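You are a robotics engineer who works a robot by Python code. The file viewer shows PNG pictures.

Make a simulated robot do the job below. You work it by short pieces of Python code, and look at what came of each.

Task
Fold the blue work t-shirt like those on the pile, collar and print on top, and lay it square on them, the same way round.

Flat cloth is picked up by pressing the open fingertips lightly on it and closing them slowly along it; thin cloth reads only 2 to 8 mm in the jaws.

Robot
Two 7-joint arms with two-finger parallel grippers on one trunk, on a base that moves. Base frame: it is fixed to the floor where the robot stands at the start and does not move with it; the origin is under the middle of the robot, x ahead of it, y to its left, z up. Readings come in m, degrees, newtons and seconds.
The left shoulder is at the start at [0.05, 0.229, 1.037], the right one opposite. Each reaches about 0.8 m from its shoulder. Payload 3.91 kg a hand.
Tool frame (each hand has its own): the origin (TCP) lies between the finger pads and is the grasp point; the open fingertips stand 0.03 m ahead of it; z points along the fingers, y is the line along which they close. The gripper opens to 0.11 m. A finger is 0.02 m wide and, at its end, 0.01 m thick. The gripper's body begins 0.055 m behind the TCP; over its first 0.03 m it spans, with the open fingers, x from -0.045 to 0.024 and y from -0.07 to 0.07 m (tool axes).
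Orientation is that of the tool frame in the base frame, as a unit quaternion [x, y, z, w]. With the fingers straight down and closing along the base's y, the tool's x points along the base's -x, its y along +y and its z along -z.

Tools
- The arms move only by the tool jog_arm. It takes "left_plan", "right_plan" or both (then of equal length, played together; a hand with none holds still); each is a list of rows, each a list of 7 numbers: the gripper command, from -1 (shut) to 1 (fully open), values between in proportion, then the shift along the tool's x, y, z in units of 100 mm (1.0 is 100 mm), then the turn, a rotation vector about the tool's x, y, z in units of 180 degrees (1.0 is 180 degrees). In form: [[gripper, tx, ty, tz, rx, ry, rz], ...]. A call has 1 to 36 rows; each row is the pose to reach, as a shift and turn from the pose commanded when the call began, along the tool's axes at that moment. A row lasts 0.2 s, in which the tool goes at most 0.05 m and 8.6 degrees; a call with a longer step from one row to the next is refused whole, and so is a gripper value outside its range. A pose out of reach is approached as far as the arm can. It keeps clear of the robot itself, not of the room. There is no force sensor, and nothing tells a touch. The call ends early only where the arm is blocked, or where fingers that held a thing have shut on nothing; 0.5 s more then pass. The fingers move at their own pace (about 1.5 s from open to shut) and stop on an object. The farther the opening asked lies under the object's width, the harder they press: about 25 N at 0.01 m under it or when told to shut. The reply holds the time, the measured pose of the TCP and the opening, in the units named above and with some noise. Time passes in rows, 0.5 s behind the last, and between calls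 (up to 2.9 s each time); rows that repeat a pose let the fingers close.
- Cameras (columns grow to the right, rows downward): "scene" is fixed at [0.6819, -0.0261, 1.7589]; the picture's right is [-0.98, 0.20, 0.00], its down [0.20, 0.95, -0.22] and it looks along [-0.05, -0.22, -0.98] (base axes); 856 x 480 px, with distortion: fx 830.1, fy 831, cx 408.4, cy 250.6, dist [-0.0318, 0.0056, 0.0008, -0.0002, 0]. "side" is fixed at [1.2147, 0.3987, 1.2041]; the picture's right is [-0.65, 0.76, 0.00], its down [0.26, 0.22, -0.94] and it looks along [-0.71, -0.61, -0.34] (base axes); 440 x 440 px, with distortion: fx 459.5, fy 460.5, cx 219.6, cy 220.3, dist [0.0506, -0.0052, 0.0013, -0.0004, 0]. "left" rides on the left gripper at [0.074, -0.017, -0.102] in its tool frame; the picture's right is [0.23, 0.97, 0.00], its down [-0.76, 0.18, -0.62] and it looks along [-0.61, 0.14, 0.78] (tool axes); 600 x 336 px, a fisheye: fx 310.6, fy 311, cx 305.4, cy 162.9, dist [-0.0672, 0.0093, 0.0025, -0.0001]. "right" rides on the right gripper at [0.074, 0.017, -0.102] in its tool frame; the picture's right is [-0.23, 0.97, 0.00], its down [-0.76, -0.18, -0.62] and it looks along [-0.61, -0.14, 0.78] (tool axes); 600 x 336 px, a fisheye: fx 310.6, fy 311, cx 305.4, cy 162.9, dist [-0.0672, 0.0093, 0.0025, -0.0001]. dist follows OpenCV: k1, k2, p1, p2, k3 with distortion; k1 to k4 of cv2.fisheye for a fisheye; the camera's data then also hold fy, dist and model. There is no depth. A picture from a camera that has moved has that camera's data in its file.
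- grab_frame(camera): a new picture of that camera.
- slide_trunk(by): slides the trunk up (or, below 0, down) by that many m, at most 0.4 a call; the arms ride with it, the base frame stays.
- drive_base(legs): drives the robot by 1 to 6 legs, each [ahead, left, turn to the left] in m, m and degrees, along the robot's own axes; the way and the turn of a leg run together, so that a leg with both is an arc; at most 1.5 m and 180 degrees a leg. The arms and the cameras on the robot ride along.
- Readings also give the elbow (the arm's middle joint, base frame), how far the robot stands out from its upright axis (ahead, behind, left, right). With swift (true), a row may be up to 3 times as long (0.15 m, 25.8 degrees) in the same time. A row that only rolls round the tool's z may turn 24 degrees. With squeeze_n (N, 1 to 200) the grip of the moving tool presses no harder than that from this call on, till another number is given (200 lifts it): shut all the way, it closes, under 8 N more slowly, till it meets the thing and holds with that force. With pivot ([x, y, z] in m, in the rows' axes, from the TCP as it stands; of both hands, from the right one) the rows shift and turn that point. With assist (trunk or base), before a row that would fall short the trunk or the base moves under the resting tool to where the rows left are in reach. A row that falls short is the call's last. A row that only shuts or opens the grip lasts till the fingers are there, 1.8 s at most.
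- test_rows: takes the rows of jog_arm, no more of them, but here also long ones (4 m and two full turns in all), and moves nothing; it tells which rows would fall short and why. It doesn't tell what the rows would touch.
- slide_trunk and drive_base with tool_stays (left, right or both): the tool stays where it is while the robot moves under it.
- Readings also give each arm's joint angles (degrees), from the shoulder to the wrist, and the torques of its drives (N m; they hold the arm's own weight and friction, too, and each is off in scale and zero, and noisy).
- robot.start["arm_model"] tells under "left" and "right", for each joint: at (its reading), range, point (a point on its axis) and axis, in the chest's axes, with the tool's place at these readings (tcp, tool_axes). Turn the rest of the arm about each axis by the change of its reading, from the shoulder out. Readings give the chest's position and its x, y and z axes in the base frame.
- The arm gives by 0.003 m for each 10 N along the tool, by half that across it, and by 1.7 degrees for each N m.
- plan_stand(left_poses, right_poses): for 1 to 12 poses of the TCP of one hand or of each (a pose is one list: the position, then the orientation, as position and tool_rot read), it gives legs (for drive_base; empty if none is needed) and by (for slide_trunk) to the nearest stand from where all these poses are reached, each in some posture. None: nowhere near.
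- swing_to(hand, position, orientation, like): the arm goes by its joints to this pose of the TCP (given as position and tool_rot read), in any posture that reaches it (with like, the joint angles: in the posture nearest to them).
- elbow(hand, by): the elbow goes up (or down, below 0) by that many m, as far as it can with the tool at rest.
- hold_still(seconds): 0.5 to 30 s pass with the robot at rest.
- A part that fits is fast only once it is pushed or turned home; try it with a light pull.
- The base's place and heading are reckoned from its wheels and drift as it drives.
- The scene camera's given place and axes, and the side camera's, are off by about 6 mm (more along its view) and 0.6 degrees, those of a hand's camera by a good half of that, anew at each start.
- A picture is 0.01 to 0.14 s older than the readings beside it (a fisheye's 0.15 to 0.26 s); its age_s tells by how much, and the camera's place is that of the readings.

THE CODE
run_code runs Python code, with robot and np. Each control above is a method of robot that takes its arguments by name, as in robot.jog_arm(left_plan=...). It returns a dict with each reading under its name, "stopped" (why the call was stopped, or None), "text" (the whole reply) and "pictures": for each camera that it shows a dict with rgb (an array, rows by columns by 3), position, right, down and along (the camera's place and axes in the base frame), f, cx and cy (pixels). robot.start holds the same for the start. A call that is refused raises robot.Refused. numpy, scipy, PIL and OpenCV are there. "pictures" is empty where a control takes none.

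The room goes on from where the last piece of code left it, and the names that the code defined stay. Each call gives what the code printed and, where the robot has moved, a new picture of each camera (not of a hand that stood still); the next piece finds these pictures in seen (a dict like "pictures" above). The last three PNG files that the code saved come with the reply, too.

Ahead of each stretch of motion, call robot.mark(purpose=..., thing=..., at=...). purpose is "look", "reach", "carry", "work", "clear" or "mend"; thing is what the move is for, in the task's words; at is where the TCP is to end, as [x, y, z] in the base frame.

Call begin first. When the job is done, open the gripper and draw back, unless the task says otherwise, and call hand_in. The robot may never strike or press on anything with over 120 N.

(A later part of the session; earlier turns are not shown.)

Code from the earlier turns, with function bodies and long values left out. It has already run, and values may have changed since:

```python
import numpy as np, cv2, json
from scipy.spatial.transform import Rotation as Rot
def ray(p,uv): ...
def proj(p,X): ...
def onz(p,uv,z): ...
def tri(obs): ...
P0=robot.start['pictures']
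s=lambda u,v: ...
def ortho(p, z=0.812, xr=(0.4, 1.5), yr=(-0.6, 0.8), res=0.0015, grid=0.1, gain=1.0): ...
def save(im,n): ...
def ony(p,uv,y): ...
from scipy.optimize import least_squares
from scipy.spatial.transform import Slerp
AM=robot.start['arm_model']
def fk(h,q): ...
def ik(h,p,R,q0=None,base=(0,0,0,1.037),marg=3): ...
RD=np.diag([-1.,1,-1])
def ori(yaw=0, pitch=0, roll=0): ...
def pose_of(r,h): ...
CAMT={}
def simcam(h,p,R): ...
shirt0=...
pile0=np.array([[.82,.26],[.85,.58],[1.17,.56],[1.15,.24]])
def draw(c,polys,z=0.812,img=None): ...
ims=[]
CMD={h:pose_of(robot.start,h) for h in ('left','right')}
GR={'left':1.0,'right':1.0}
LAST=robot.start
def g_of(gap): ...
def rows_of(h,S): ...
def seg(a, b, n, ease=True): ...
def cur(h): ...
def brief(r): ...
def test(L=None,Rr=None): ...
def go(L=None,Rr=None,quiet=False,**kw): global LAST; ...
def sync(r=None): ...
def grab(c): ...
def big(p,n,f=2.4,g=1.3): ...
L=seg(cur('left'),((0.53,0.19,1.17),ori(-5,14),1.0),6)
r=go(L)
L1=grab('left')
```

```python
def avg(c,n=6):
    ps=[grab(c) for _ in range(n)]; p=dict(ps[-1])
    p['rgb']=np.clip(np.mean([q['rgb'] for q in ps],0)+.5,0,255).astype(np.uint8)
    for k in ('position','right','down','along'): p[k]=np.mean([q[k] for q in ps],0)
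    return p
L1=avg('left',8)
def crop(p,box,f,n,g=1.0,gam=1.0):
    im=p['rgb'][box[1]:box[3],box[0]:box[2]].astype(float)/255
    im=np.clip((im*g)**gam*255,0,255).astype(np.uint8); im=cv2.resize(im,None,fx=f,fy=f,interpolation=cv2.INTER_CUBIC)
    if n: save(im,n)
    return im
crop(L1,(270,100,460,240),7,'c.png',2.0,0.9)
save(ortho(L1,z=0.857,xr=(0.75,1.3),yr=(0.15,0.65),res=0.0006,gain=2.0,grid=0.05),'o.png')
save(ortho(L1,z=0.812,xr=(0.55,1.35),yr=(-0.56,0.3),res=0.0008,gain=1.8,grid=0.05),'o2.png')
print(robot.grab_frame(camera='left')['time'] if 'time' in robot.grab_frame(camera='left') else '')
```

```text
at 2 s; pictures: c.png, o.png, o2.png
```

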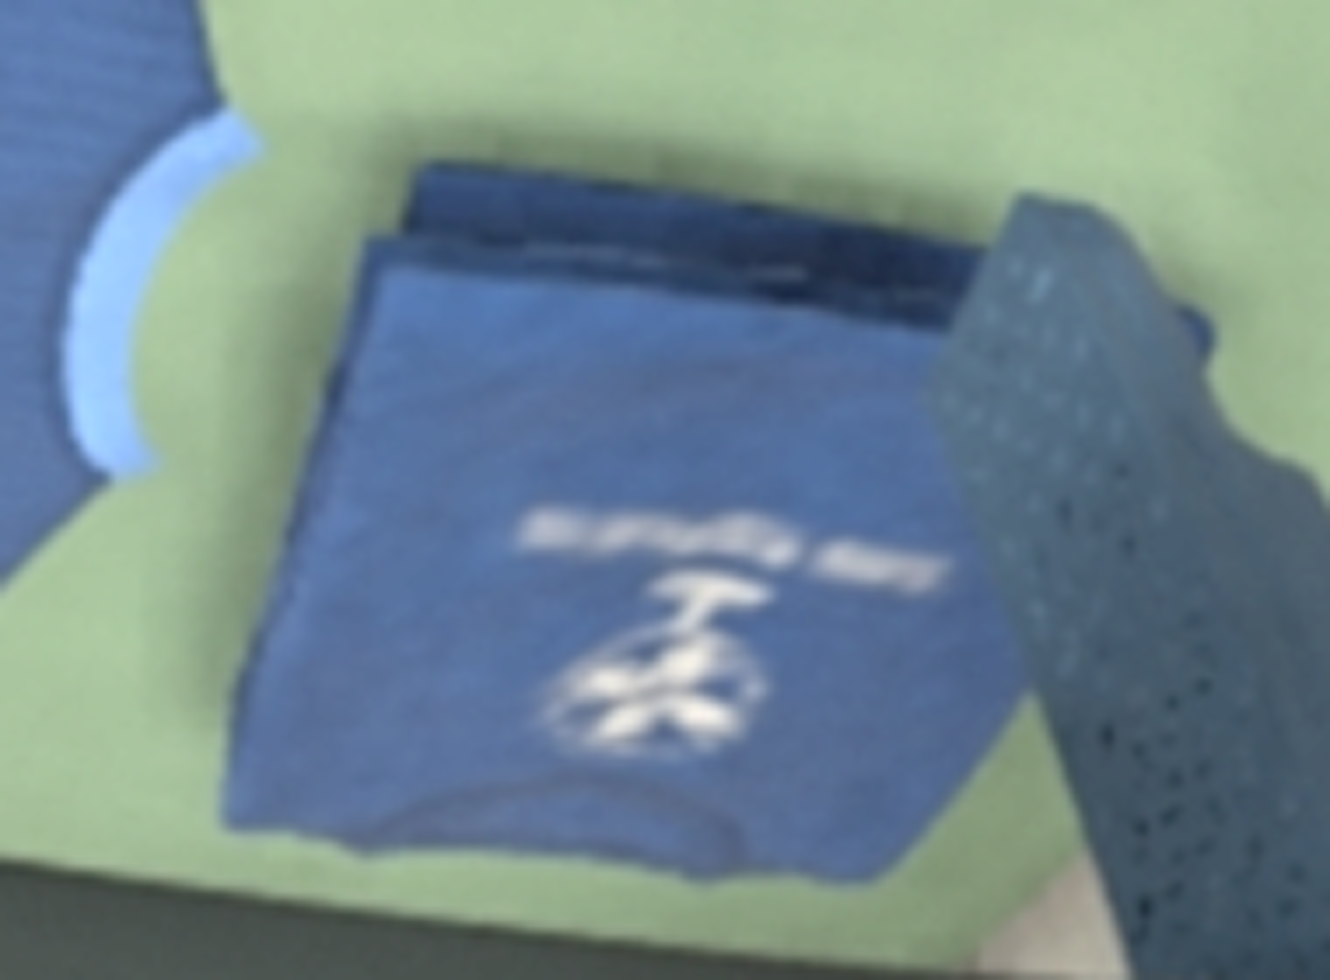

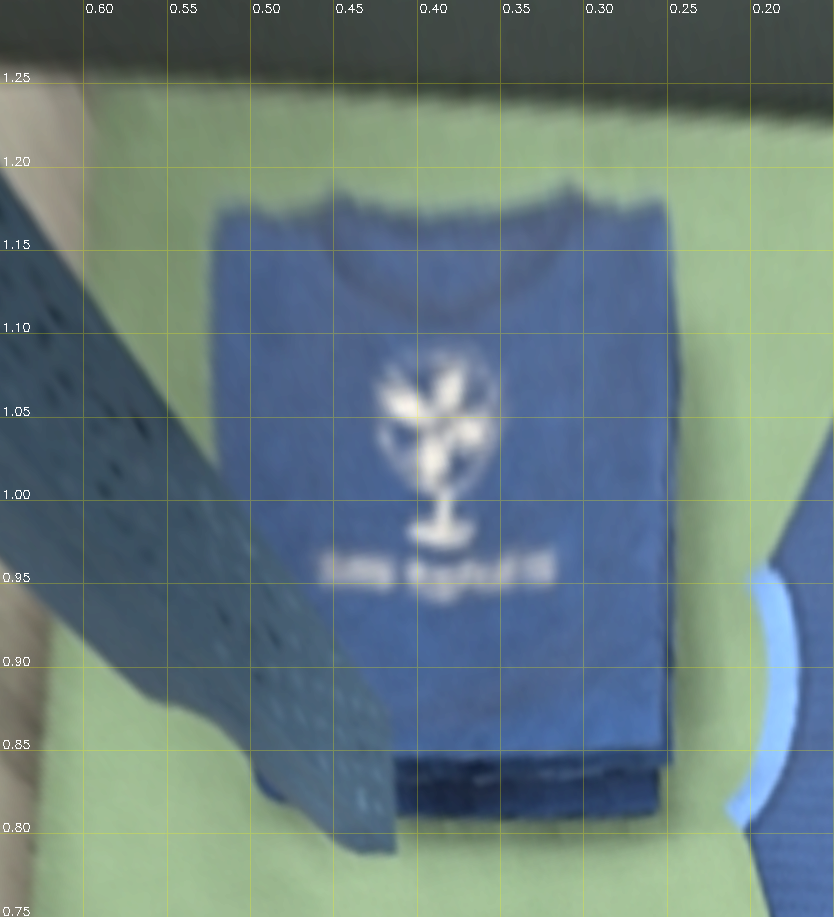

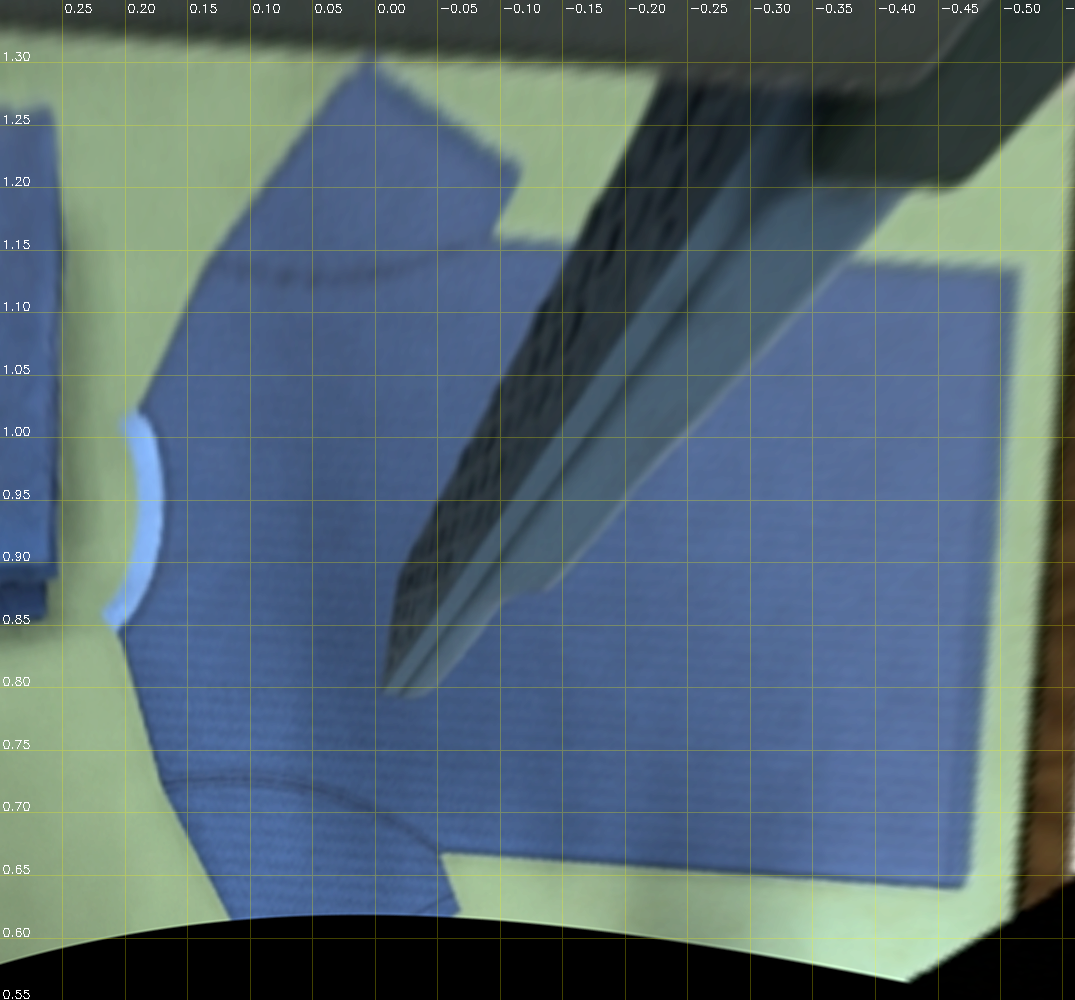

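```python
HD=-3.9
O=np.array([0.885,-0.492]); U=np.array([np.cos(np.radians(HD)),np.sin(np.radians(HD))]); V=np.array([-U[1],U[0]])
def W(u,v): return O+u*U+v*V
def UV(p): d=np.array(p)[...,:2]-O; return np.stack([d@U,d@V],-1)
ZT=0.811
def tip(xy,z,R,gap):
    # pose whose fingertip centre is over xy and whose lowest fingertip corner is at z
    drop=0.01*abs(R[2,0])+(gap/2+0.01)*abs(R[2,1])
    c=np.array([xy[0],xy[1],z+drop]); return (c-0.03*R[:,2],R,g_of(gap))
def chk(h,S,base=(0,0,0,1.037),q=None,step=1):
    q=LAST[h+'_joint angles'] if q is None else q
    for i,(p,R,g) in enumerate(S):
        q,e,a=ik(h,p,R,q,base)
        if i%step==0 or e>0.002 or i==len(S)-1: print(h[0],i,np.round(p,3),np.round(q).astype(int),'%.3f %.1f'%(e,a),'elb',fk(h,q)[2][3].round(2))
    return q
D=0.19
KL=[tip(W(-0.35,0.524),ZT+0.05,ori(HD,25),0.045),tip(W(-0.35,0.524),ZT,ori(HD,25),0.045),tip(W(-0.35-D,0.505),ZT+0.03,ori(HD,25),0),tip(W(-0.1375-D,0.505),ZT+0.2,ori(HD,0),0)]
KR=[tip(W(-0.23,0.04),ZT+0.05,ori(HD,25),0.045),tip(W(-0.23,0.04),ZT,ori(HD,25),0.045),tip(W(-0.23-D,0.06),ZT+0.03,ori(HD,25),0),tip(W(-0.1375-D,0.06),ZT+0.09,ori(HD,0),0)]
ql=chk('left',KL); qr=chk('right',KR)
test([cur('left')]+KL,[cur('right')]+KR)
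b=W(-0.60,0.28); B2=(b[0],b[1],HD,1.037); print(B2)
ql=chk('left',[KL[-1],tip(W(0.075-D,0.505),ZT+0.01,ori(HD,-25),0),tip(W(0.35-D,0.524),ZT,ori(HD,35),0)],B2,ql)
qr=chk('right',[KR[-1],tip(W(-0.045-D,0.06),ZT+0.01,ori(HD,-25),0),tip(W(0.23-D,0.04),ZT,ori(HD,20),0)],B2,qr)
SC0=avg('scene',4); SD0=avg('side',6)
crop(SD0,(280,0,440,340),3,'rob.png',1.5,0.6)
```

```text
l 0 [0.559 0.055 0.892] [ 108   20 -109   90  -97   67 -112] 0.000 0.0 elb [0.34 0.32 0.08]
l 1 [0.559 0.055 0.842] [ 103   20 -112   90 -102   63 -109] 0.000 0.0 elb [0.34 0.32 0.06]
l 2 [0.368 0.049 0.872] [ 112   24 -108  130 -105   76  -75] 0.000 0.0 elb [0.32 0.34 0.1 ]
l 3 [0.593 0.034 1.041] [ 109   -9  -88   19  -82  108 -154] 0.000 0.0 elb [0.34 0.16 0.1 ]
r 0 [ 0.646 -0.436  0.892] [ 111   46 -126   58  -71   56 -169] 0.000 0.0 elb [ 0.27 -0.44  0.07]
r 1 [ 0.646 -0.436  0.842] [ 105   46 -127   58  -72   50 -168] 0.000 0.0 elb [ 0.27 -0.44  0.05]
r 2 [ 0.457 -0.403  0.872] [ 120   82 -121  113 -102   67 -142] 0.000 0.0 elb [ 0.11 -0.53  0.02]
r 3 [ 0.562 -0.41   0.931] [ 110   47 -111   59  -75   92 -166] 0.000 0.0 elb [ 0.26 -0.44  0.07]
every row is in reach
(np.float64(0.3054337140849063), np.float64(-0.17183922752688158), -3.9, 1.037)
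l 0 [0.593 0.034 1.041] [ 124   62  -82  130  -52  107 -105] 0.000 0.0 elb [0.18 0.49 0.09]
l 1 [0.817 0.019 0.852] [  94   33 -100   68  -70  105 -144] 0.000 0.0 elb [0.32 0.38 0.02]
l 2 [1.063 0.021 0.841] [  90   21 -103   41  -94   49 -155] 0.000 0.0 elb [ 0.35  0.32 -0.  ]
r 0 [ 0.562 -0.41   0.931] [ 134   64 -116  141  -66   86 -108] 0.002 0.5 elb [ 0.17 -0.5   0.1 ]
r 1 [ 0.667 -0.417  0.852] [ 110   46 -119  104  -59   89 -130] 0.000 0.0 elb [ 0.27 -0.44  0.07]
r 2 [ 0.917 -0.454  0.843] [ 105   33 -120   73  -84   58 -141] 0.000 0.0 elb [ 0.31 -0.38  0.06]
at 2 s; pictures: scene, side, rob.png
```

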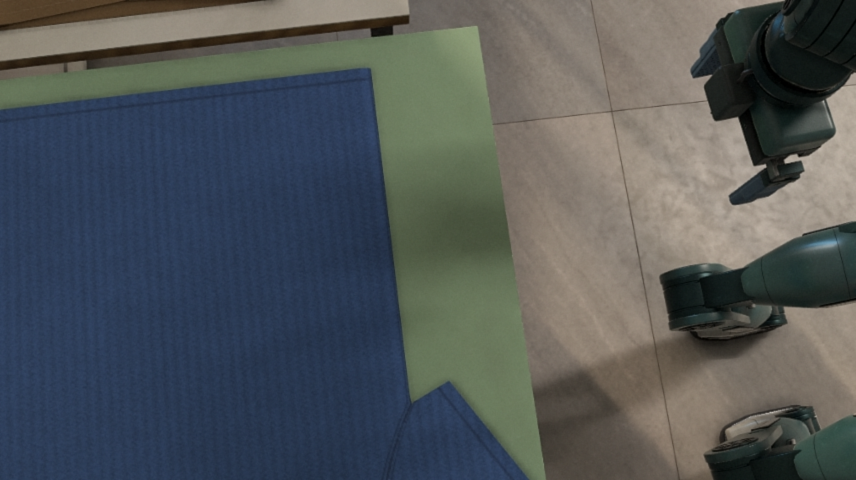

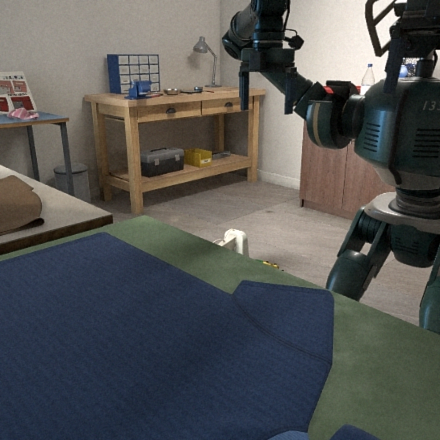

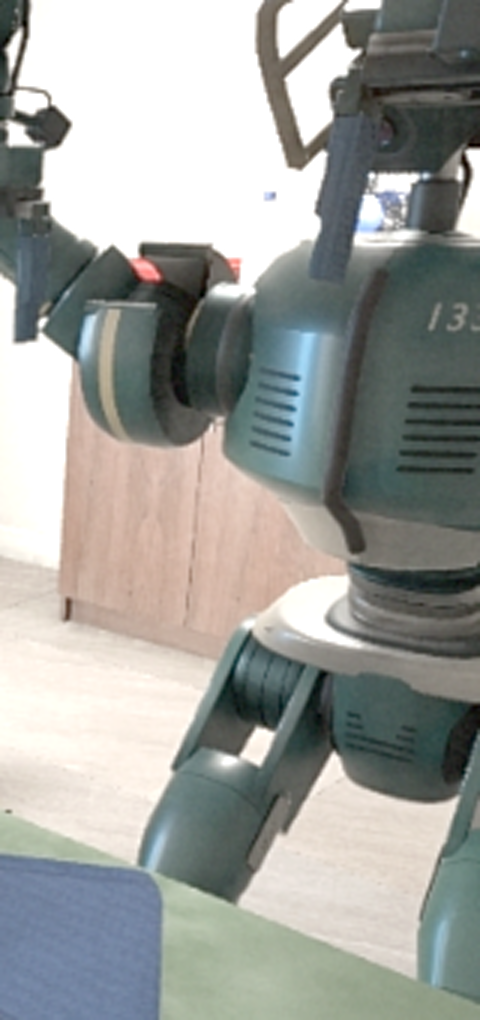

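```python
from scipy.interpolate import PchipInterpolator, CubicSpline
from scipy.spatial.transform import RotationSpline
def spline(K,n,ts=None,ease=0.5):
    # smooth path through key poses K (first = where it starts); n samples
    P=np.array([k[0] for k in K],float)
    if ts is None:
        d=np.linalg.norm(np.diff(P,axis=0),axis=1)+np.array([Rot.from_matrix(K[i+1][1]@K[i][1].T).magnitude()*0.1 for i in range(len(K)-1)])+1e-4
        ts=np.r_[0,np.cumsum(d)]/d.sum()
    ts=np.array(ts,float)/ts[-1]
    fp=PchipInterpolator(ts,P); fg=PchipInterpolator(ts,[k[2] for k in K])
    Rm=K[len(K)//2][1]; fr=PchipInterpolator(ts,np.array([Rot.from_matrix(k[1]@Rm.T).as_rotvec() for k in K]))
    out=[]
    for i in range(1,n+1):
        t=i/n; t=(1-ease)*t+ease*(0.5-0.5*np.cos(np.pi*t))
        out.append((fp(t),Rot.from_rotvec(fr(t)).as_matrix()@Rm,float(np.clip(fg(t),-1,1))))
    return out
def steps(h,S):
    S=[cur(h)]+S
    return round(max(np.linalg.norm(S[i+1][0]-S[i][0]) for i in range(len(S)-1)),3),round(max(np.degrees(Rot.from_matrix(S[i+1][1]@S[i][1].T).magnitude()) for i in range(len(S)-1)),1)
R25=ori(HD,25)
gl=tip(W(-0.35,0.524),ZT+0.025,R25,0.046); gr=tip(W(-0.23,0.042),ZT+0.025,R25,0.046)
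L=spline([cur('left'),tip(W(-0.36,0.54),ZT+0.10,R25,0.046),gl],14)
Rr=spline([cur('right'),tip(W(-0.27,0.055),ZT+0.10,R25,0.046),gr],14)
print(steps('left',L),steps('right',Rr)); test(L,Rr)
robot.mark(purpose='reach',thing='blue work t-shirt (near sleeve and hem corner)',at=list(map(float,gl[0])))
r=go(L,Rr)
L2=avg('left',3); R2=avg('right',3)
big(L2,'l.png',2); big(R2,'r.png',2)
```

```text
(np.float64(0.03), np.float64(1.5)) (np.float64(0.041), np.float64(3.4))
every row is in reach
left [0.559  0.0557 0.8674] err mm [ 0.2  0.2 -0. ] deg 0.2 gap 0.0468 q [108.3, 18.9, -114.5, 89.6, -96.1, 62.0, -110.1] tq [13.82, 0.67, 5.58, -2.36, -0.39, -0.26, -0.03] elb [0.3372, 0.3121, 1.124]
right [ 0.6455 -0.4331  0.8675] err mm [-0.2  0.5  0.1] deg 0.3 gap 0.0454 q [105.4, 47.1, -120.5, 58.5, -76.2, 54.9, -167.3] tq [14.2, -1.81, 4.82, -1.91, -0.11, -0.23, 0.16] elb [0.2681, -0.444, 1.087]
stopped None t 5.0 base [-0.0018, 0.0006, 0.1] chest [-0.0, 0.0001, 1.0372] out [0.66, 0.3, 0.38, 0.52]
at 5 s; pictures: scene, right, left, side, l.png, r.png
```

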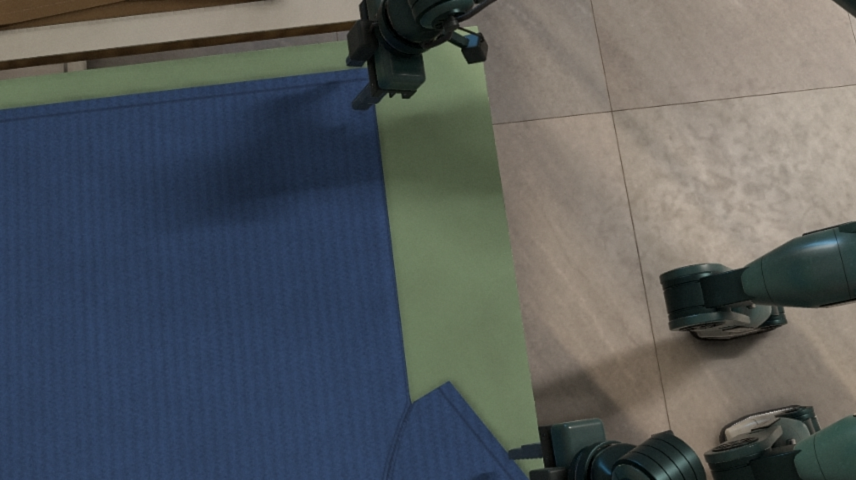

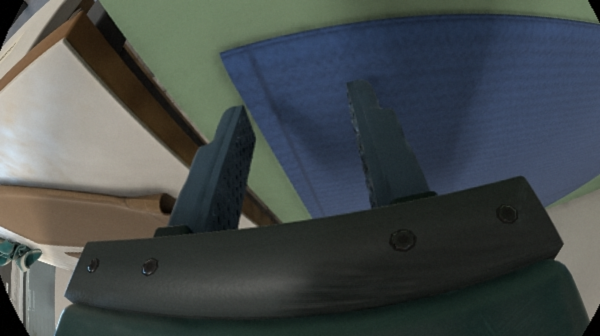

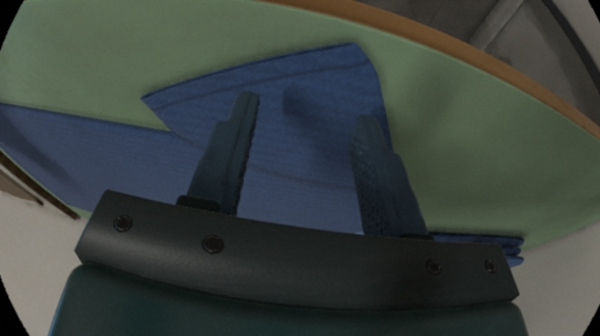

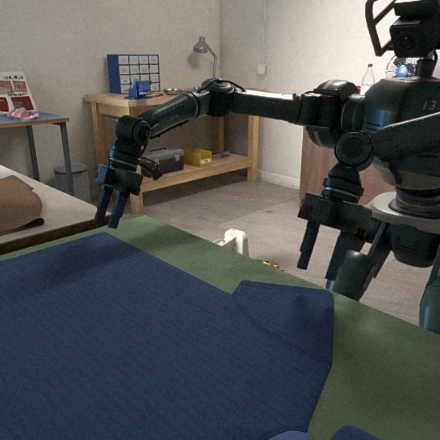

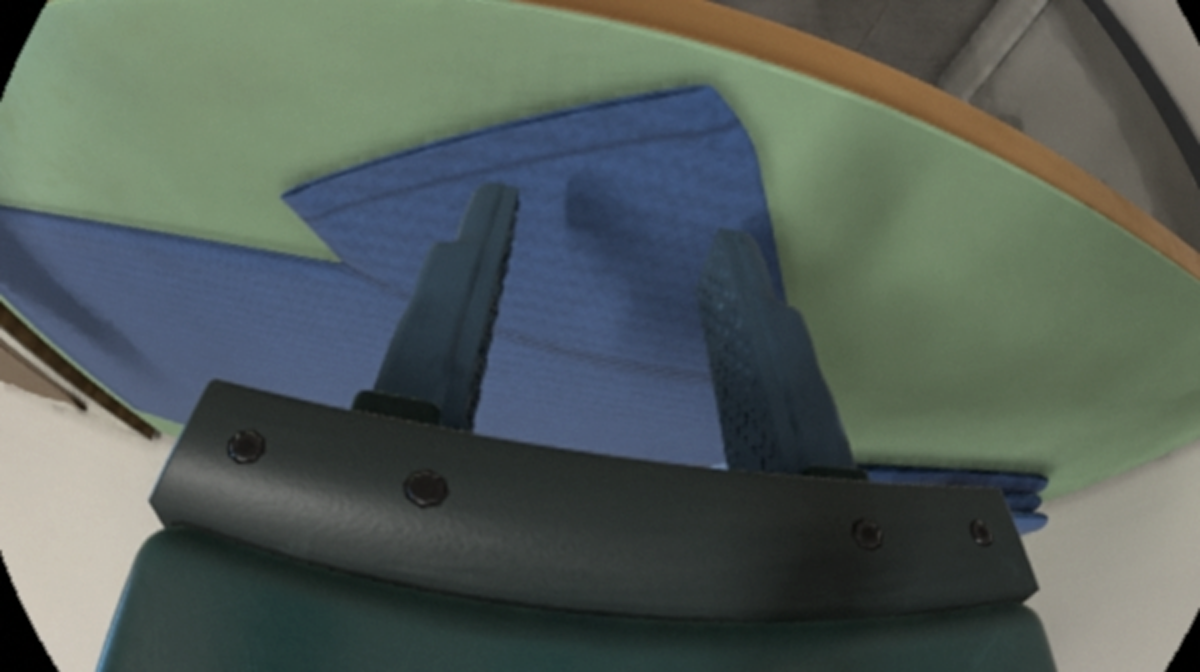

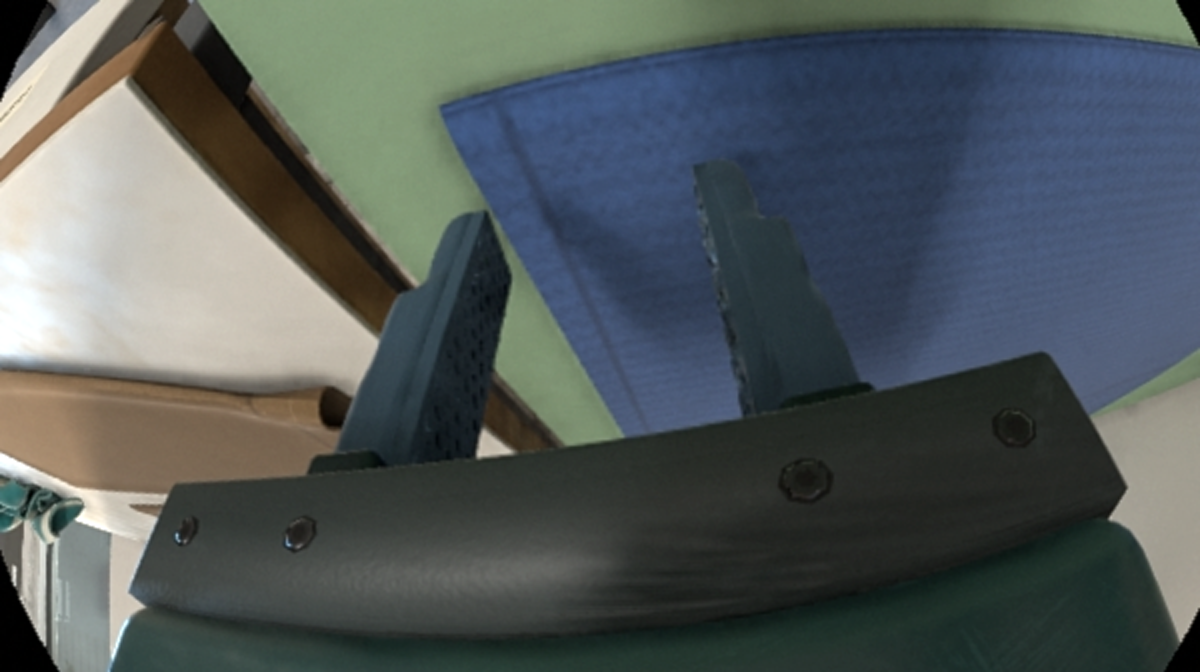

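```python
s2=lambda u,v:((u+.5)/2-.5,(v+.5)/2-.5)
print('R hem',tri([(P0['right'],s(499,475)),(R2,s2(440,106))]), tri([(SC0,(370.5,68)),(R2,s2(440,106))]))
print('L tip',tri([(P0['left'],s(637,252)),(L2,s2(708,85))]))
print('L armpit',tri([(P0['left'],s(438,373)),(L2,s2(342,262)),(L1,s(397,63))]))
print('L low',tri([(L2,s2(281,196)),(L1,s(371,8))]))
def tipcorners(p,R,gap):
    out=[]
    for sy in (-1,1):
        out.append(np.array([p+R@np.array([x,sy*(gap/2+y),0.03]) for x,y in ((-.01,0),(.01,0),(.01,.01),(-.01,.01))]))
    return out
def o_mark(c,h,xr,yr,res=0.0004,z=None,pose=None,gap=None,gain=1.7,grid=0.02):
    z=ZT+0.001 if z is None else z
    im=ortho(c,z=z,xr=xr,yr=yr,res=res,gain=gain,grid=grid)
    p,R=pose if pose is not None else CMD[h]
    for q in tipcorners(p,R,gap if gap is not None else LAST[h+'_finger_gap']):
        cv2.polylines(im,[np.c_[(yr[1]-q[:,1])/res,(xr[1]-q[:,0])/res].astype(np.int32)],True,(255,0,0),1)
    return im
save(np.hstack([o_mark(L2,'left',(0.52,0.72),(-0.09,0.15)),o_mark(R2,'right',(0.58,0.78),(-0.52,-0.30))]),'o.png')
a=draw(L2,tipcorners(*CMD['left'],0.0468)); b=draw(R2,tipcorners(*CMD['right'],0.0454))
save(cv2.resize(np.hstack([a[50:180,200:420],b[50:180,200:420]]),None,fx=3,fy=3,interpolation=cv2.INTER_CUBIC),'c.png')
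```

```text
R hem (array([ 0.6072, -0.4549,  0.837 ]), [0.0006, 0.0006]) (array([ 0.6362, -0.4744,  0.8008]), [0.0016, 0.0016])
L tip (array([0.5427, 0.071 , 0.8137]), [0.0012, 0.0012])
L armpit (array([ 0.6751, -0.0569,  0.8014]), [0.0022, 0.0022, 0.0001])
L low (array([ 0.6265, -0.0708,  0.8043]), [0.0013, 0.0013])
Traceback (most recent call last):
  File "code11", line 19, in <module>
    save(np.hstack([o_mark(L2,'left',(0.52,0.72),(-0.09,0.15)),o_mark(R2,'right',(0.58,0.78),(-0.52,-0.30))]),'o.png')
         ~~~~~~~~~^^^^^^^^^^^^^^^^^^^^^^^^^^^^^^^^^^^^^^^^^^^^^^^^^^^^^^^^^^^^^^^^^^^^^^^^^^^^^^^^^^^^^^^^^^^
ValueError: all the input array dimensions except for the concatenation axis must match exactly, but along dimension 0, the array at index 0 has size 500 and the array at index 1 has size 501
at 5 s; pictures: none, as the robot has not moved
```

```python
def hst(ims):
    h=min(i.shape[0] for i in ims); return np.hstack([i[:h] for i in ims])
def vst(ims):
    w=min(i.shape[1] for i in ims); return np.vstack([i[:,:w] for i in ims])
a=draw(L2,tipcorners(*CMD['left'],0.0468)); b=draw(R2,tipcorners(*CMD['right'],0.0454))
c=draw(avg('side',3),tipcorners(*CMD['left'],0.0468)+tipcorners(*CMD['right'],0.0454)); d=draw(avg('scene',2),tipcorners(*CMD['left'],0.0468)+tipcorners(*CMD['right'],0.0454))
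up=lambda im,f,g=1.7: cv2.resize(np.clip(im*float(g),0,255).astype(np.uint8),None,fx=f,fy=f,interpolation=cv2.INTER_CUBIC)
save(vst([up(np.hstack([a[50:180,200:420],b[50:180,200:420]]),3),up(np.hstack([c[185:245,80:135],c[235:295,290:345],d[60:120,335:390],d[420:480,490:545]]),6)]),'c.png')
obs={
'hemN':[('scene',SC0,(370.5,68)),('side',SD0,s(252,557)),('right',P0['right'],s(499,475)),('left',P0['left'],s(54,269)),('left',L1,s(52,72)),('right',R2,s2(440,106))],
'arm':[('scene',SC0,(411,403)),('side',SD0,s(556,706)),('right',P0['right'],s(1036,415)),('left',P0['left'],s(438,373)),('left',L1,s(397,63)),('left',L2,s2(342,262))],
'low':[('scene',SC0,(449,381)),('side',SD0,s(581,673)),('right',P0['right'],s(1020,366)),('left',L2,s2(281,196)),('left',L1,s(371,8))],
'tip':[('right',P0['right'],s(1196,252)),('left',P0['left'],s(637,252)),('left',L2,s2(708,85))],
'sh':[('side',SD0,s(797,875)),('left',P0['left'],s(731,484)),('left',L1,s(698,148))],
'tc':[('scene',SC0,(478,26)),('side',SD0,s(346,516)),('left',P0['left'],s(14,120))],
'tl':[('left',P0['left'],s(1295,450)),('left',L1,s(1338,173))],
}
cams=['scene','side','left','right']; names=list(obs)
def corr(p,x):
    q=dict(p); M=np.c_[p['right'],p['down'],p['along']]; M2=M@Rot.from_rotvec(x[3:6]).as_matrix()
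    q.update(position=p['position']+M@x[:3],right=M2[:,0],down=M2[:,1],along=M2[:,2]); return q
def res(x):
    out=[]; z=x[24]
    for i,n in enumerate(names):
        X=np.r_[x[25+2*i:27+2*i],z-(0.002 if n in('tc','tl') else 0)]
        for c,p,uv in obs[n]:
            k=cams.index(c); dist=np.linalg.norm(X-p['position'])
            sg=np.hypot(0.8,(0.0015/dist*p['f'] if k>1 else 0))
            out+=list((proj(corr(p,x[6*k:6*k+6]),X)[0]-uv)/sg)
    for k in range(4):
        f=1 if k<2 else 0.65
        out+=list(x[6*k:6*k+3]/(np.array([.004,.004,.007])*f))+list(x[6*k+3:6*k+6]/np.radians(.45*f))
    return np.array(out)
x0=np.r_[np.zeros(24),0.811,np.concatenate([onz(obs[n][0][1],obs[n][0][2],0.811)[0,:2] for n in names])]
rr=least_squares(res,x0); C=np.linalg.inv(rr.jac.T@rr.jac)
print('z',rr.x[24],np.sqrt(C[24,24]),'cost',rr.cost,len(rr.fun))
for i,n in enumerate(names): print(n,rr.x[25+2*i:27+2*i].round(4),UV(rr.x[25+2*i:27+2*i]).round(4))
CC={c:rr.x[6*k:6*k+6] for k,c in enumerate(cams)}
for c in cams: print(c,(CC[c][:3]*1000).round(1),np.degrees(CC[c][3:]).round(2))
zz=rr.x[24]
save(hst([o_mark(corr(L2,CC['left']),'left',(0.52,0.72),(-0.09,0.15),z=zz),o_mark(corr(R2,CC['right']),'right',(0.58,0.78),(-0.52,-0.30),z=zz)]),'o.png')
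```

```text
z 0.8049528096418251 0.0024347254276853507 cost 17.912691375619595 80
hemN [ 0.637  -0.4706] [-0.2489  0.0044]
arm [ 0.6696 -0.0543] [-0.2447  0.422 ]
low [ 0.6214 -0.0698] [-0.2917  0.4033]
tip [0.5465 0.0728] [-0.3761  0.5404]
sh [0.7278 0.1719] [-0.202   0.6517]
tc [ 0.4917 -0.5008] [-0.3918 -0.0355]
tl [0.5883 0.7159] [-0.3781  1.1849]
scene [  0.9   2.1 -13.7] [-0.24  0.07 -0.36]
side [-1.   2.3 -5.8] [-0.34 -0.47  0.11]
left [-1.7 -0.7 -4.2] [-0.07  0.44  0.32]
right [0.4 0.4 6.4] [-0.02  0.15 -0.14]
at 5 s; pictures: c.png, o.png
```

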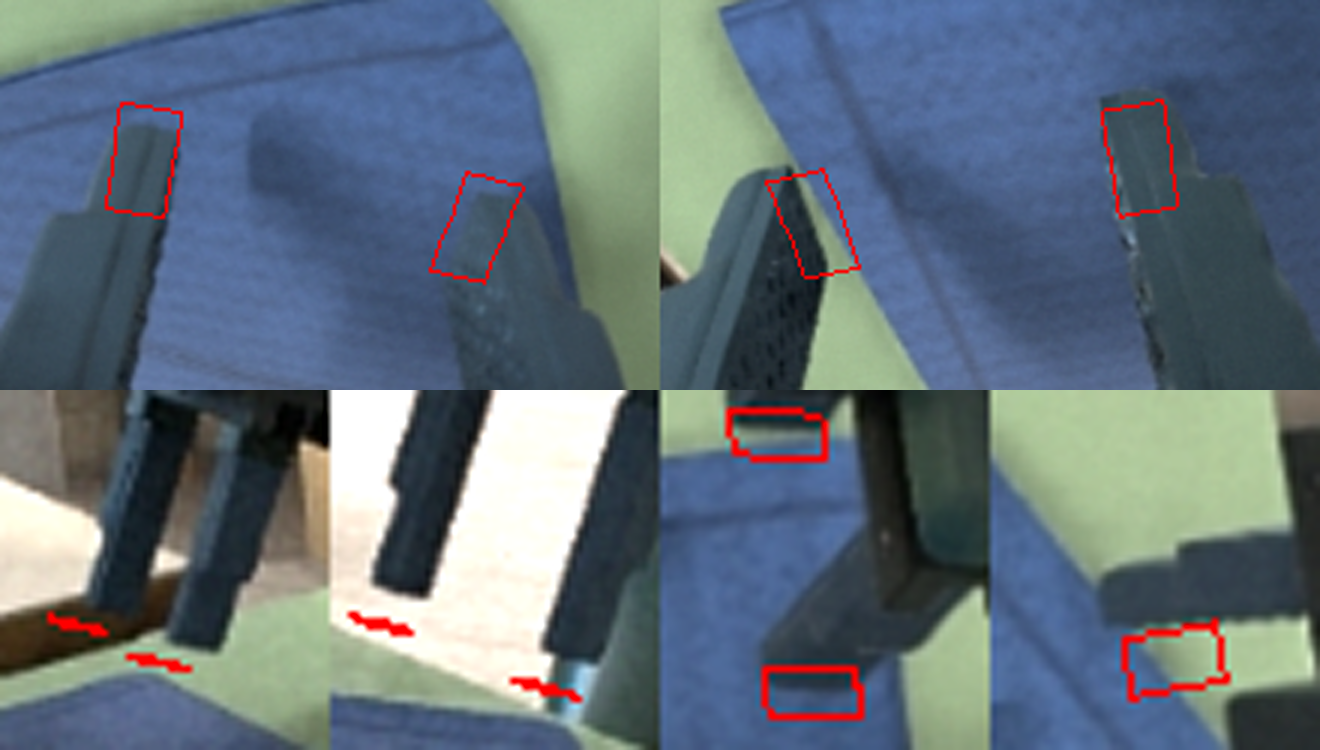

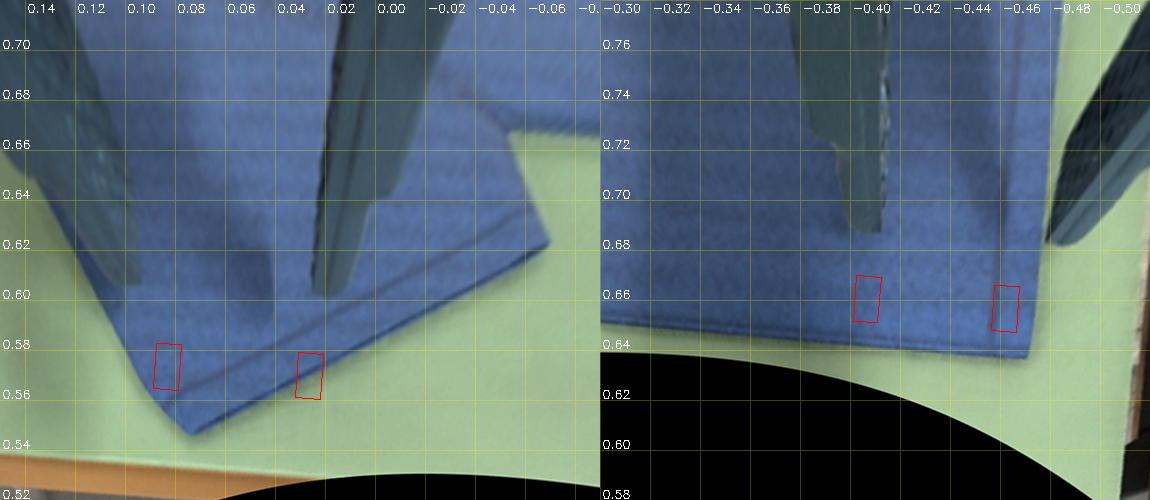

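```python
TL=tipcorners(*CMD['left'],0.0468); TR=tipcorners(*CMD['right'],0.0454)
fo=[]  # cam, picture, hand, point, observed px
for T,h,dd in ((TR,'right',[(5.7,-3.8),(6.0,-3.3)]),(TL,'left',[(3.3,-6.2),(3.5,-6.3)])):
    for q,dl in zip(T,dd): X=q.mean(0); fo.append(('side',SD0,h,X,proj(SD0,X)[0]+dl))
X=TR[1][3]; fo.append(('scene',SC0,'right',X,proj(SC0,X)[0]+(-1,-5.3)))
X=TL[0][0]; fo.append(('scene',SC0,'left',X,proj(SC0,X)[0]+(-5,-12)))
cp=lambda x,y,off:(200+(x-off+.5)/3-.5,50+(y+.5)/3-.5)
ho=[('left',L2,TL[0][1],cp(180,128,0)),('left',L2,TL[1][1],cp(477,190,0)),('left',L2,TL[1][0],cp(436,272,0)),('right',R2,TR[0][1],cp(792,166,660)),('right',R2,TR[0][0],cp(826,272,660)),('right',R2,TR[1][1],cp(1101,96,660))]
def res2(x):
    out=list(res(x[:-6])); off={'left':x[-6:-3],'right':x[-3:]}
    for c,p,h,X,uv in fo:
        k=cams.index(c); out+=list((proj(corr(p,x[6*k:6*k+6]),X+off[h])[0]-uv)/1.2)
    for c,p,X,uv in ho:
        k=cams.index(c); out+=list((proj(corr(p,x[6*k:6*k+6]),X)[0]-uv)/2.5)
    return np.r_[out,x[-6:]/0.002]
rr2=least_squares(res2,np.r_[rr.x,np.zeros(6)]); C=np.linalg.inv(rr2.jac.T@rr2.jac)
print('z',rr2.x[24],np.sqrt(C[24,24]),'cost',rr2.cost,len(rr2.fun),(rr2.x[-6:]*1000).round(1))
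for i,n in enumerate(names): print(n,rr2.x[25+2*i:27+2*i].round(4),UV(rr2.x[25+2*i:27+2*i]).round(4))
CC={c:rr2.x[6*k:6*k+6] for k,c in enumerate(cams)}
for c in cams: print(c,(CC[c][:3]*1000).round(1),np.degrees(CC[c][3:]).round(2))
print(rr2.fun[-30:].round(1))
zz=rr2.x[24]
save(hst([o_mark(corr(L2,CC['left']),'left',(0.52,0.72),(-0.09,0.15),z=zz),o_mark(corr(R2,CC['right']),'right',(0.58,0.78),(-0.52,-0.30),z=zz)]),'o.png')
save(ortho(corr(L1,CC['left']),z=zz,xr=(0.55,1.35),yr=(-0.56,0.6),res=0.0009,gain=1.8,grid=0.05),'o2.png')
```

```text
z 0.8040350926164563 0.0012661379132735322 cost 25.70629935732414 110 [-0.2 -1.6  0.5  0.3  0.5 -0.6]
hemN [ 0.638  -0.4683] [-0.2481  0.0069]
arm [ 0.6702 -0.0531] [-0.2441  0.4233]
low [ 0.6222 -0.0685] [-0.291   0.4046]
tip [0.5473 0.0729] [-0.3753  0.5406]
sh [0.7285 0.1724] [-0.2013  0.6522]
tc [ 0.4927 -0.4985] [-0.391  -0.0331]
tl [0.5889 0.7152] [-0.3775  1.1843]
scene [  1.    2.4 -11.9] [-0.34  0.05 -0.35]
side [-0.9  2.8 -5.9] [-0.4  -0.47  0.17]
left [-1.8 -1.6 -1.9] [-0.13  0.48  0.31]
right [ 2.4 -1.1 10.1] [-0.13  0.18 -0.11]
[-0.4  0.  -0.7 -0.5 -0.1  0.2 -0.4  0.1  0.6  0.2  0.3  0.7  1.  -0.4
 -1.1 -0.9 -0.4  1.   0.6 -0.3  1.3 -0.5 -1.1  0.6 -0.1 -0.8  0.2  0.2
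  0.2 -0.3]
at 5 s; pictures: o.png, o2.png
```

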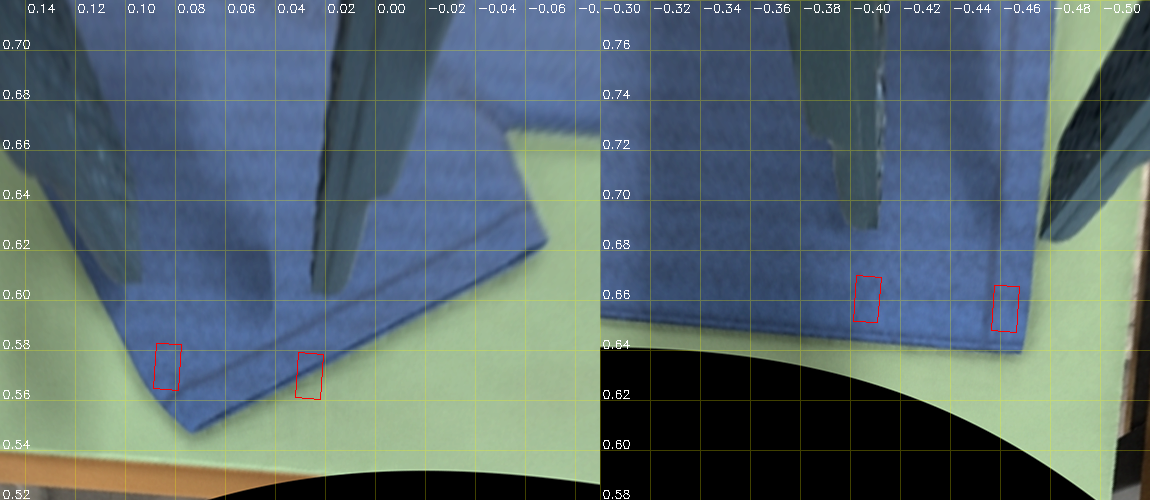

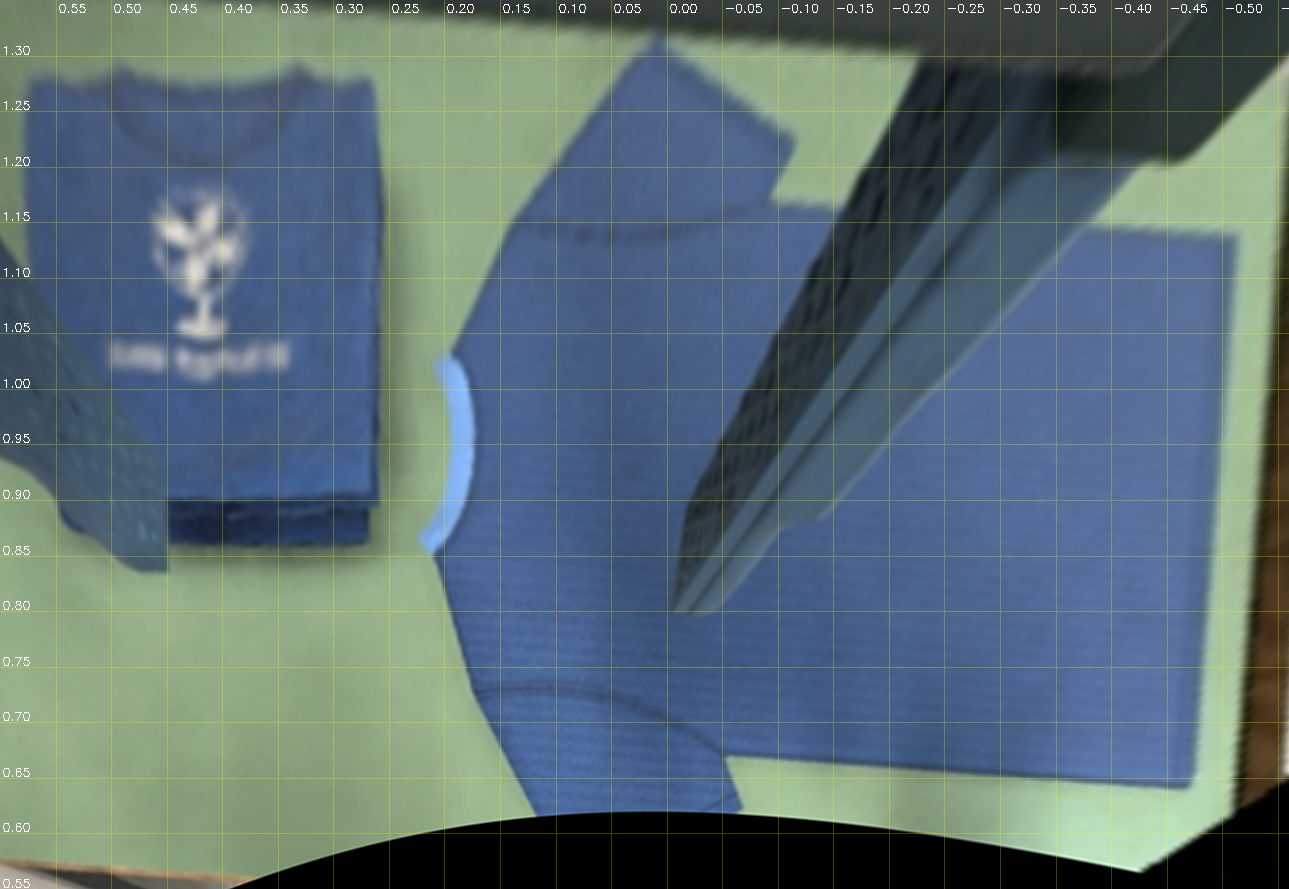

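```python
HD=-4.35; O=np.array([0.888,-0.490]); U=np.array([np.cos(np.radians(HD)),np.sin(np.radians(HD))]); V=np.array([-U[1],U[0]])
ZT=0.800
def cg(c,n=3): return corr(avg(c,n),CC[c])
def jac(h,q):
    p,R,pts=fk(h,q); J=np.zeros((6,7))
    for i in range(7):
        dq=np.array(q,float); dq[i]+=0.01; p2,R2_,_=fk(h,dq)
        J[:3,i]=(p2-p)/np.radians(.01); J[3:,i]=Rot.from_matrix(R2_@R.T).as_rotvec()/np.radians(.01)
    return J
def force(h,r,r0):
    J=jac(h,r[h+'_joint angles']); dt=np.array(r[h+'_joint torques'])-np.array(r0[h+'_joint torques'])
    return (-np.linalg.lstsq(J[:3].T,dt,rcond=None)[0]).round(1)
RL=ori(10,25); RR=ori(HD,25)
xl=np.array([0.586,0.058]); xr_=np.array([0.6575,-0.432])
r0=LAST
L=spline([cur('left'),tip(xl,0.812,RL,0.046),tip(xl,0.801,RL,0.046)],6,ts=[0,.6,1])
Rr=spline([cur('right'),tip(xr_,0.812,RR,0.046),tip(xr_,0.801,RR,0.046)],6,ts=[0,.6,1])
print(steps('left',L)); test(L,Rr)
robot.mark(purpose='reach',thing='blue work t-shirt (near sleeve and hem corner)',at=list(map(float,L[-1][0])))
r=go(L,Rr); r1=r
print(force('left',r,r0),force('right',r,r0))
save(vst([up(grab('left')['rgb'][20:200,130:470],3.5),up(grab('right')['rgb'][20:200,130:470],3.5)]),'c.png')
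```

```text
(np.float64(0.009), np.float64(5.3))
every row is in reach
left [0.573  0.0564 0.8346] err mm [-0.5  0.6  2.2] deg 0.3 gap 0.0458 q [105.5, 13.4, -118.1, 83.2, -97.7, 63.0, -96.4] tq [12.8, -0.07, 4.17, -2.26, -0.06, -0.01, -0.05] elb [0.3471, 0.2831, 1.1099]
right [ 0.645  -0.4312  0.8385] err mm [ 0.1 -0.2  6.1] deg 0.4 gap 0.0454 q [102.0, 46.7, -120.4, 58.1, -76.9, 51.9, -166.0] tq [9.54, -1.76, 2.95, -1.02, 0.15, 0.15, 0.12] elb [0.2719, -0.4431, 1.0739]
stopped None t 6.9 base [-0.0018, 0.0006, 0.1] chest [-0.001, 0.0004, 1.0369] out [0.66, 0.3, 0.35, 0.51]
[-0.2  0.1  2.8] [-1.5 -0.2  8.1]
at 7 s; pictures: scene, right, left, side, c.png
```

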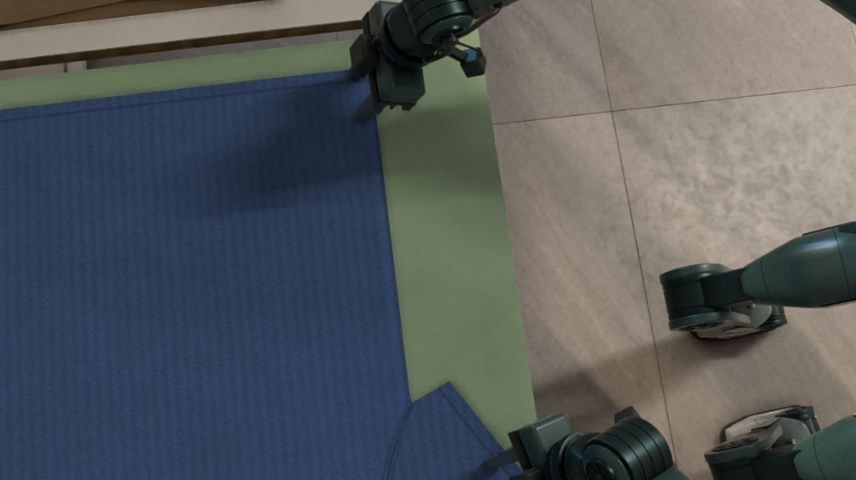

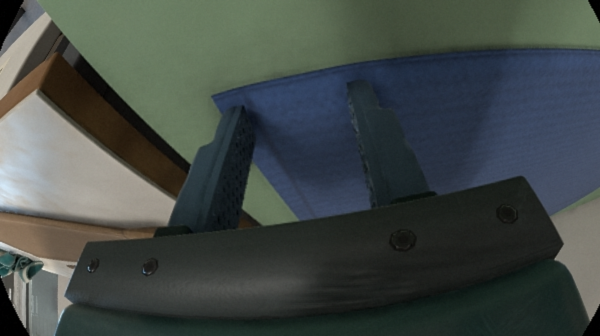

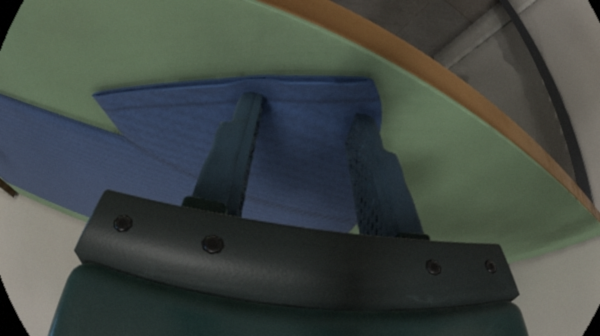

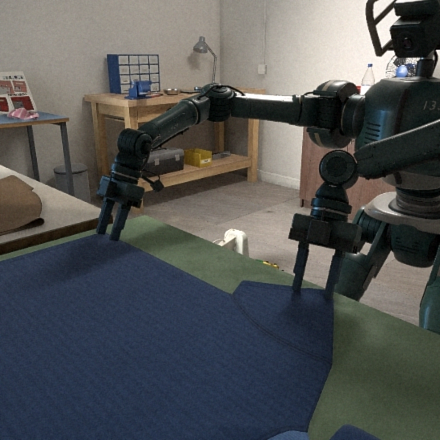

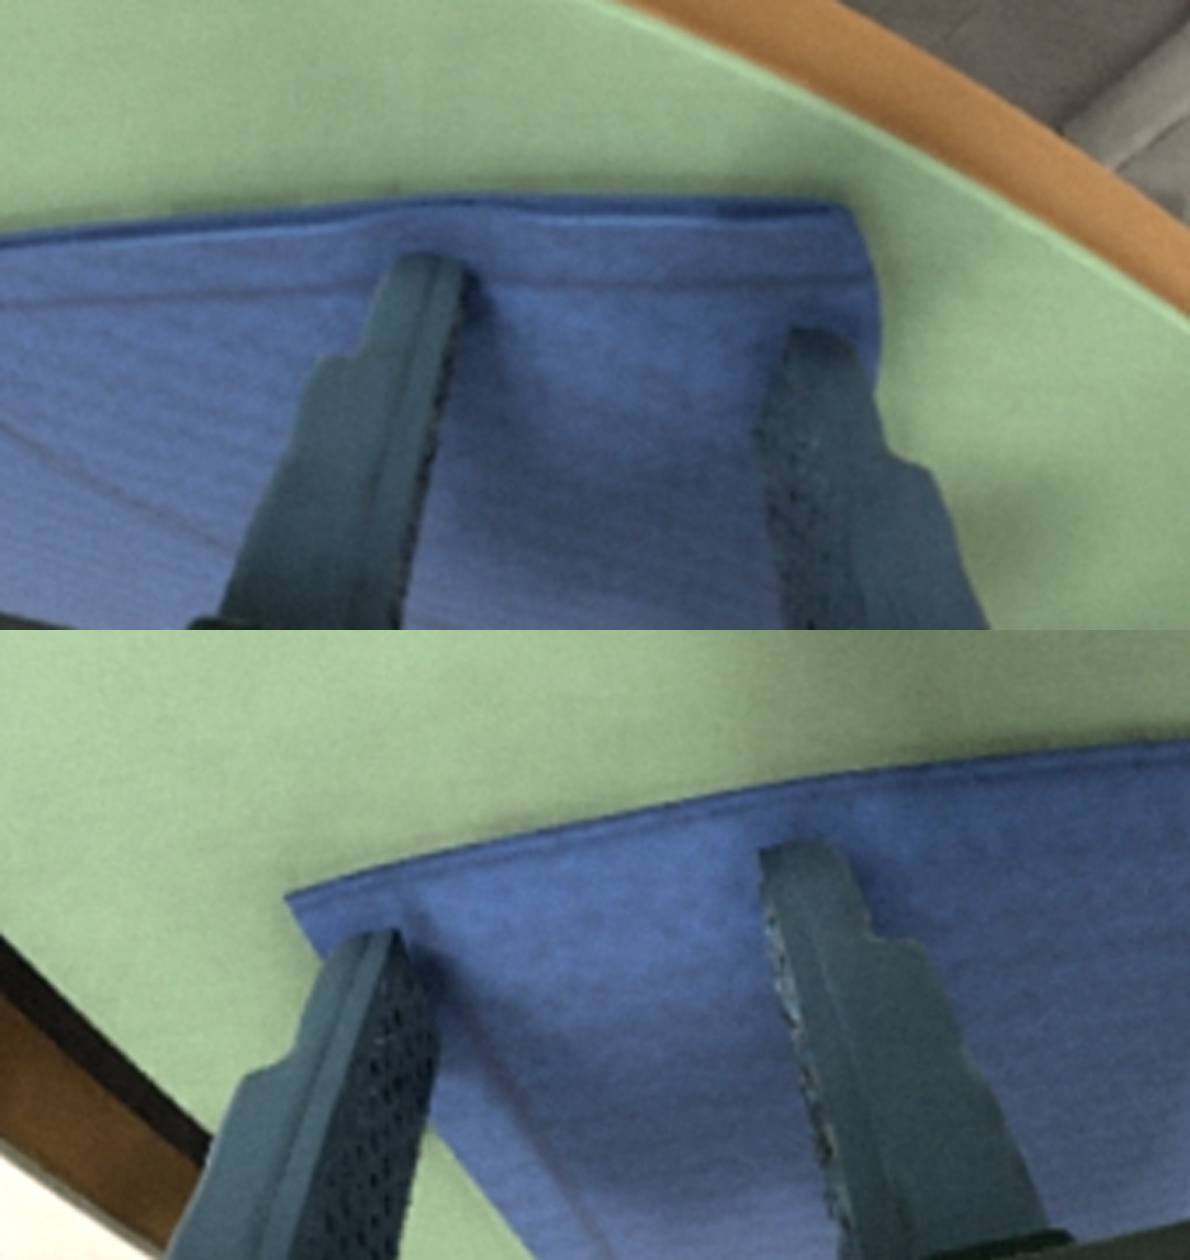

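```python
def pinch(xy,z,R,gap,side,n=8,frac=0.9,zf=None):
    # side=+1/-1: the hand shifts along its +y/-y while closing, so the finger on that side stays put
    S=[]; yv=R[:2,1]/np.linalg.norm(R[:2,1])
    for i in range(1,n+1):
        gp=gap*(1-i/n); S.append(tip(np.array(xy)+side*yv*frac*(gap-max(gp,0.005))/2,z,R,gp))
    return S
L=pinch(xl,0.7995,RL,0.046,-1); Rr=pinch(xr_,0.803,RR,0.046,+1)
L+= [L[-1]]; Rr+=[Rr[-1]]
robot.mark(purpose='work',thing='blue work t-shirt (pinch near side)',at=list(map(float,L[-1][0])))
r=go(L,Rr)
print(force('left',r,r0),force('right',r,r0))
def hands(n='c.png'): save(vst([up(grab('left')['rgb'][20:200,130:470],3.5),up(grab('right')['rgb'][20:200,130:470],3.5)]),n)
hands()
```

```text
left [0.5762 0.0381 0.8346] err mm [-0.5  0.5  3.7] deg 0.7 gap 0.0038 q [104.7, 10.4, -117.4, 80.3, -97.3, 63.6, -95.9] tq [11.22, 0.17, 3.68, -1.47, 0.21, -0.21, -0.06] elb [0.3501, 0.267, 1.106]
right [ 0.6465 -0.4126  0.8386] err mm [0.2 0.  4.2] deg 0.2 gap 0.0034 q [102.6, 45.7, -120.9, 60.4, -78.5, 51.7, -162.4] tq [11.14, -2.31, 3.85, -1.47, 0.19, 0.15, 0.1] elb [0.275, -0.4391, 1.0772]
stopped None t 9.4 base [-0.0018, 0.0006, 0.1] chest [-0.0008, 0.0003, 1.0369] out [0.66, 0.3, 0.33, 0.51]
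[ 0.8 -0.3  5.1] [-1.9 -0.6  5.5]
at 9 s; pictures: scene, right, left, side, c.png
```

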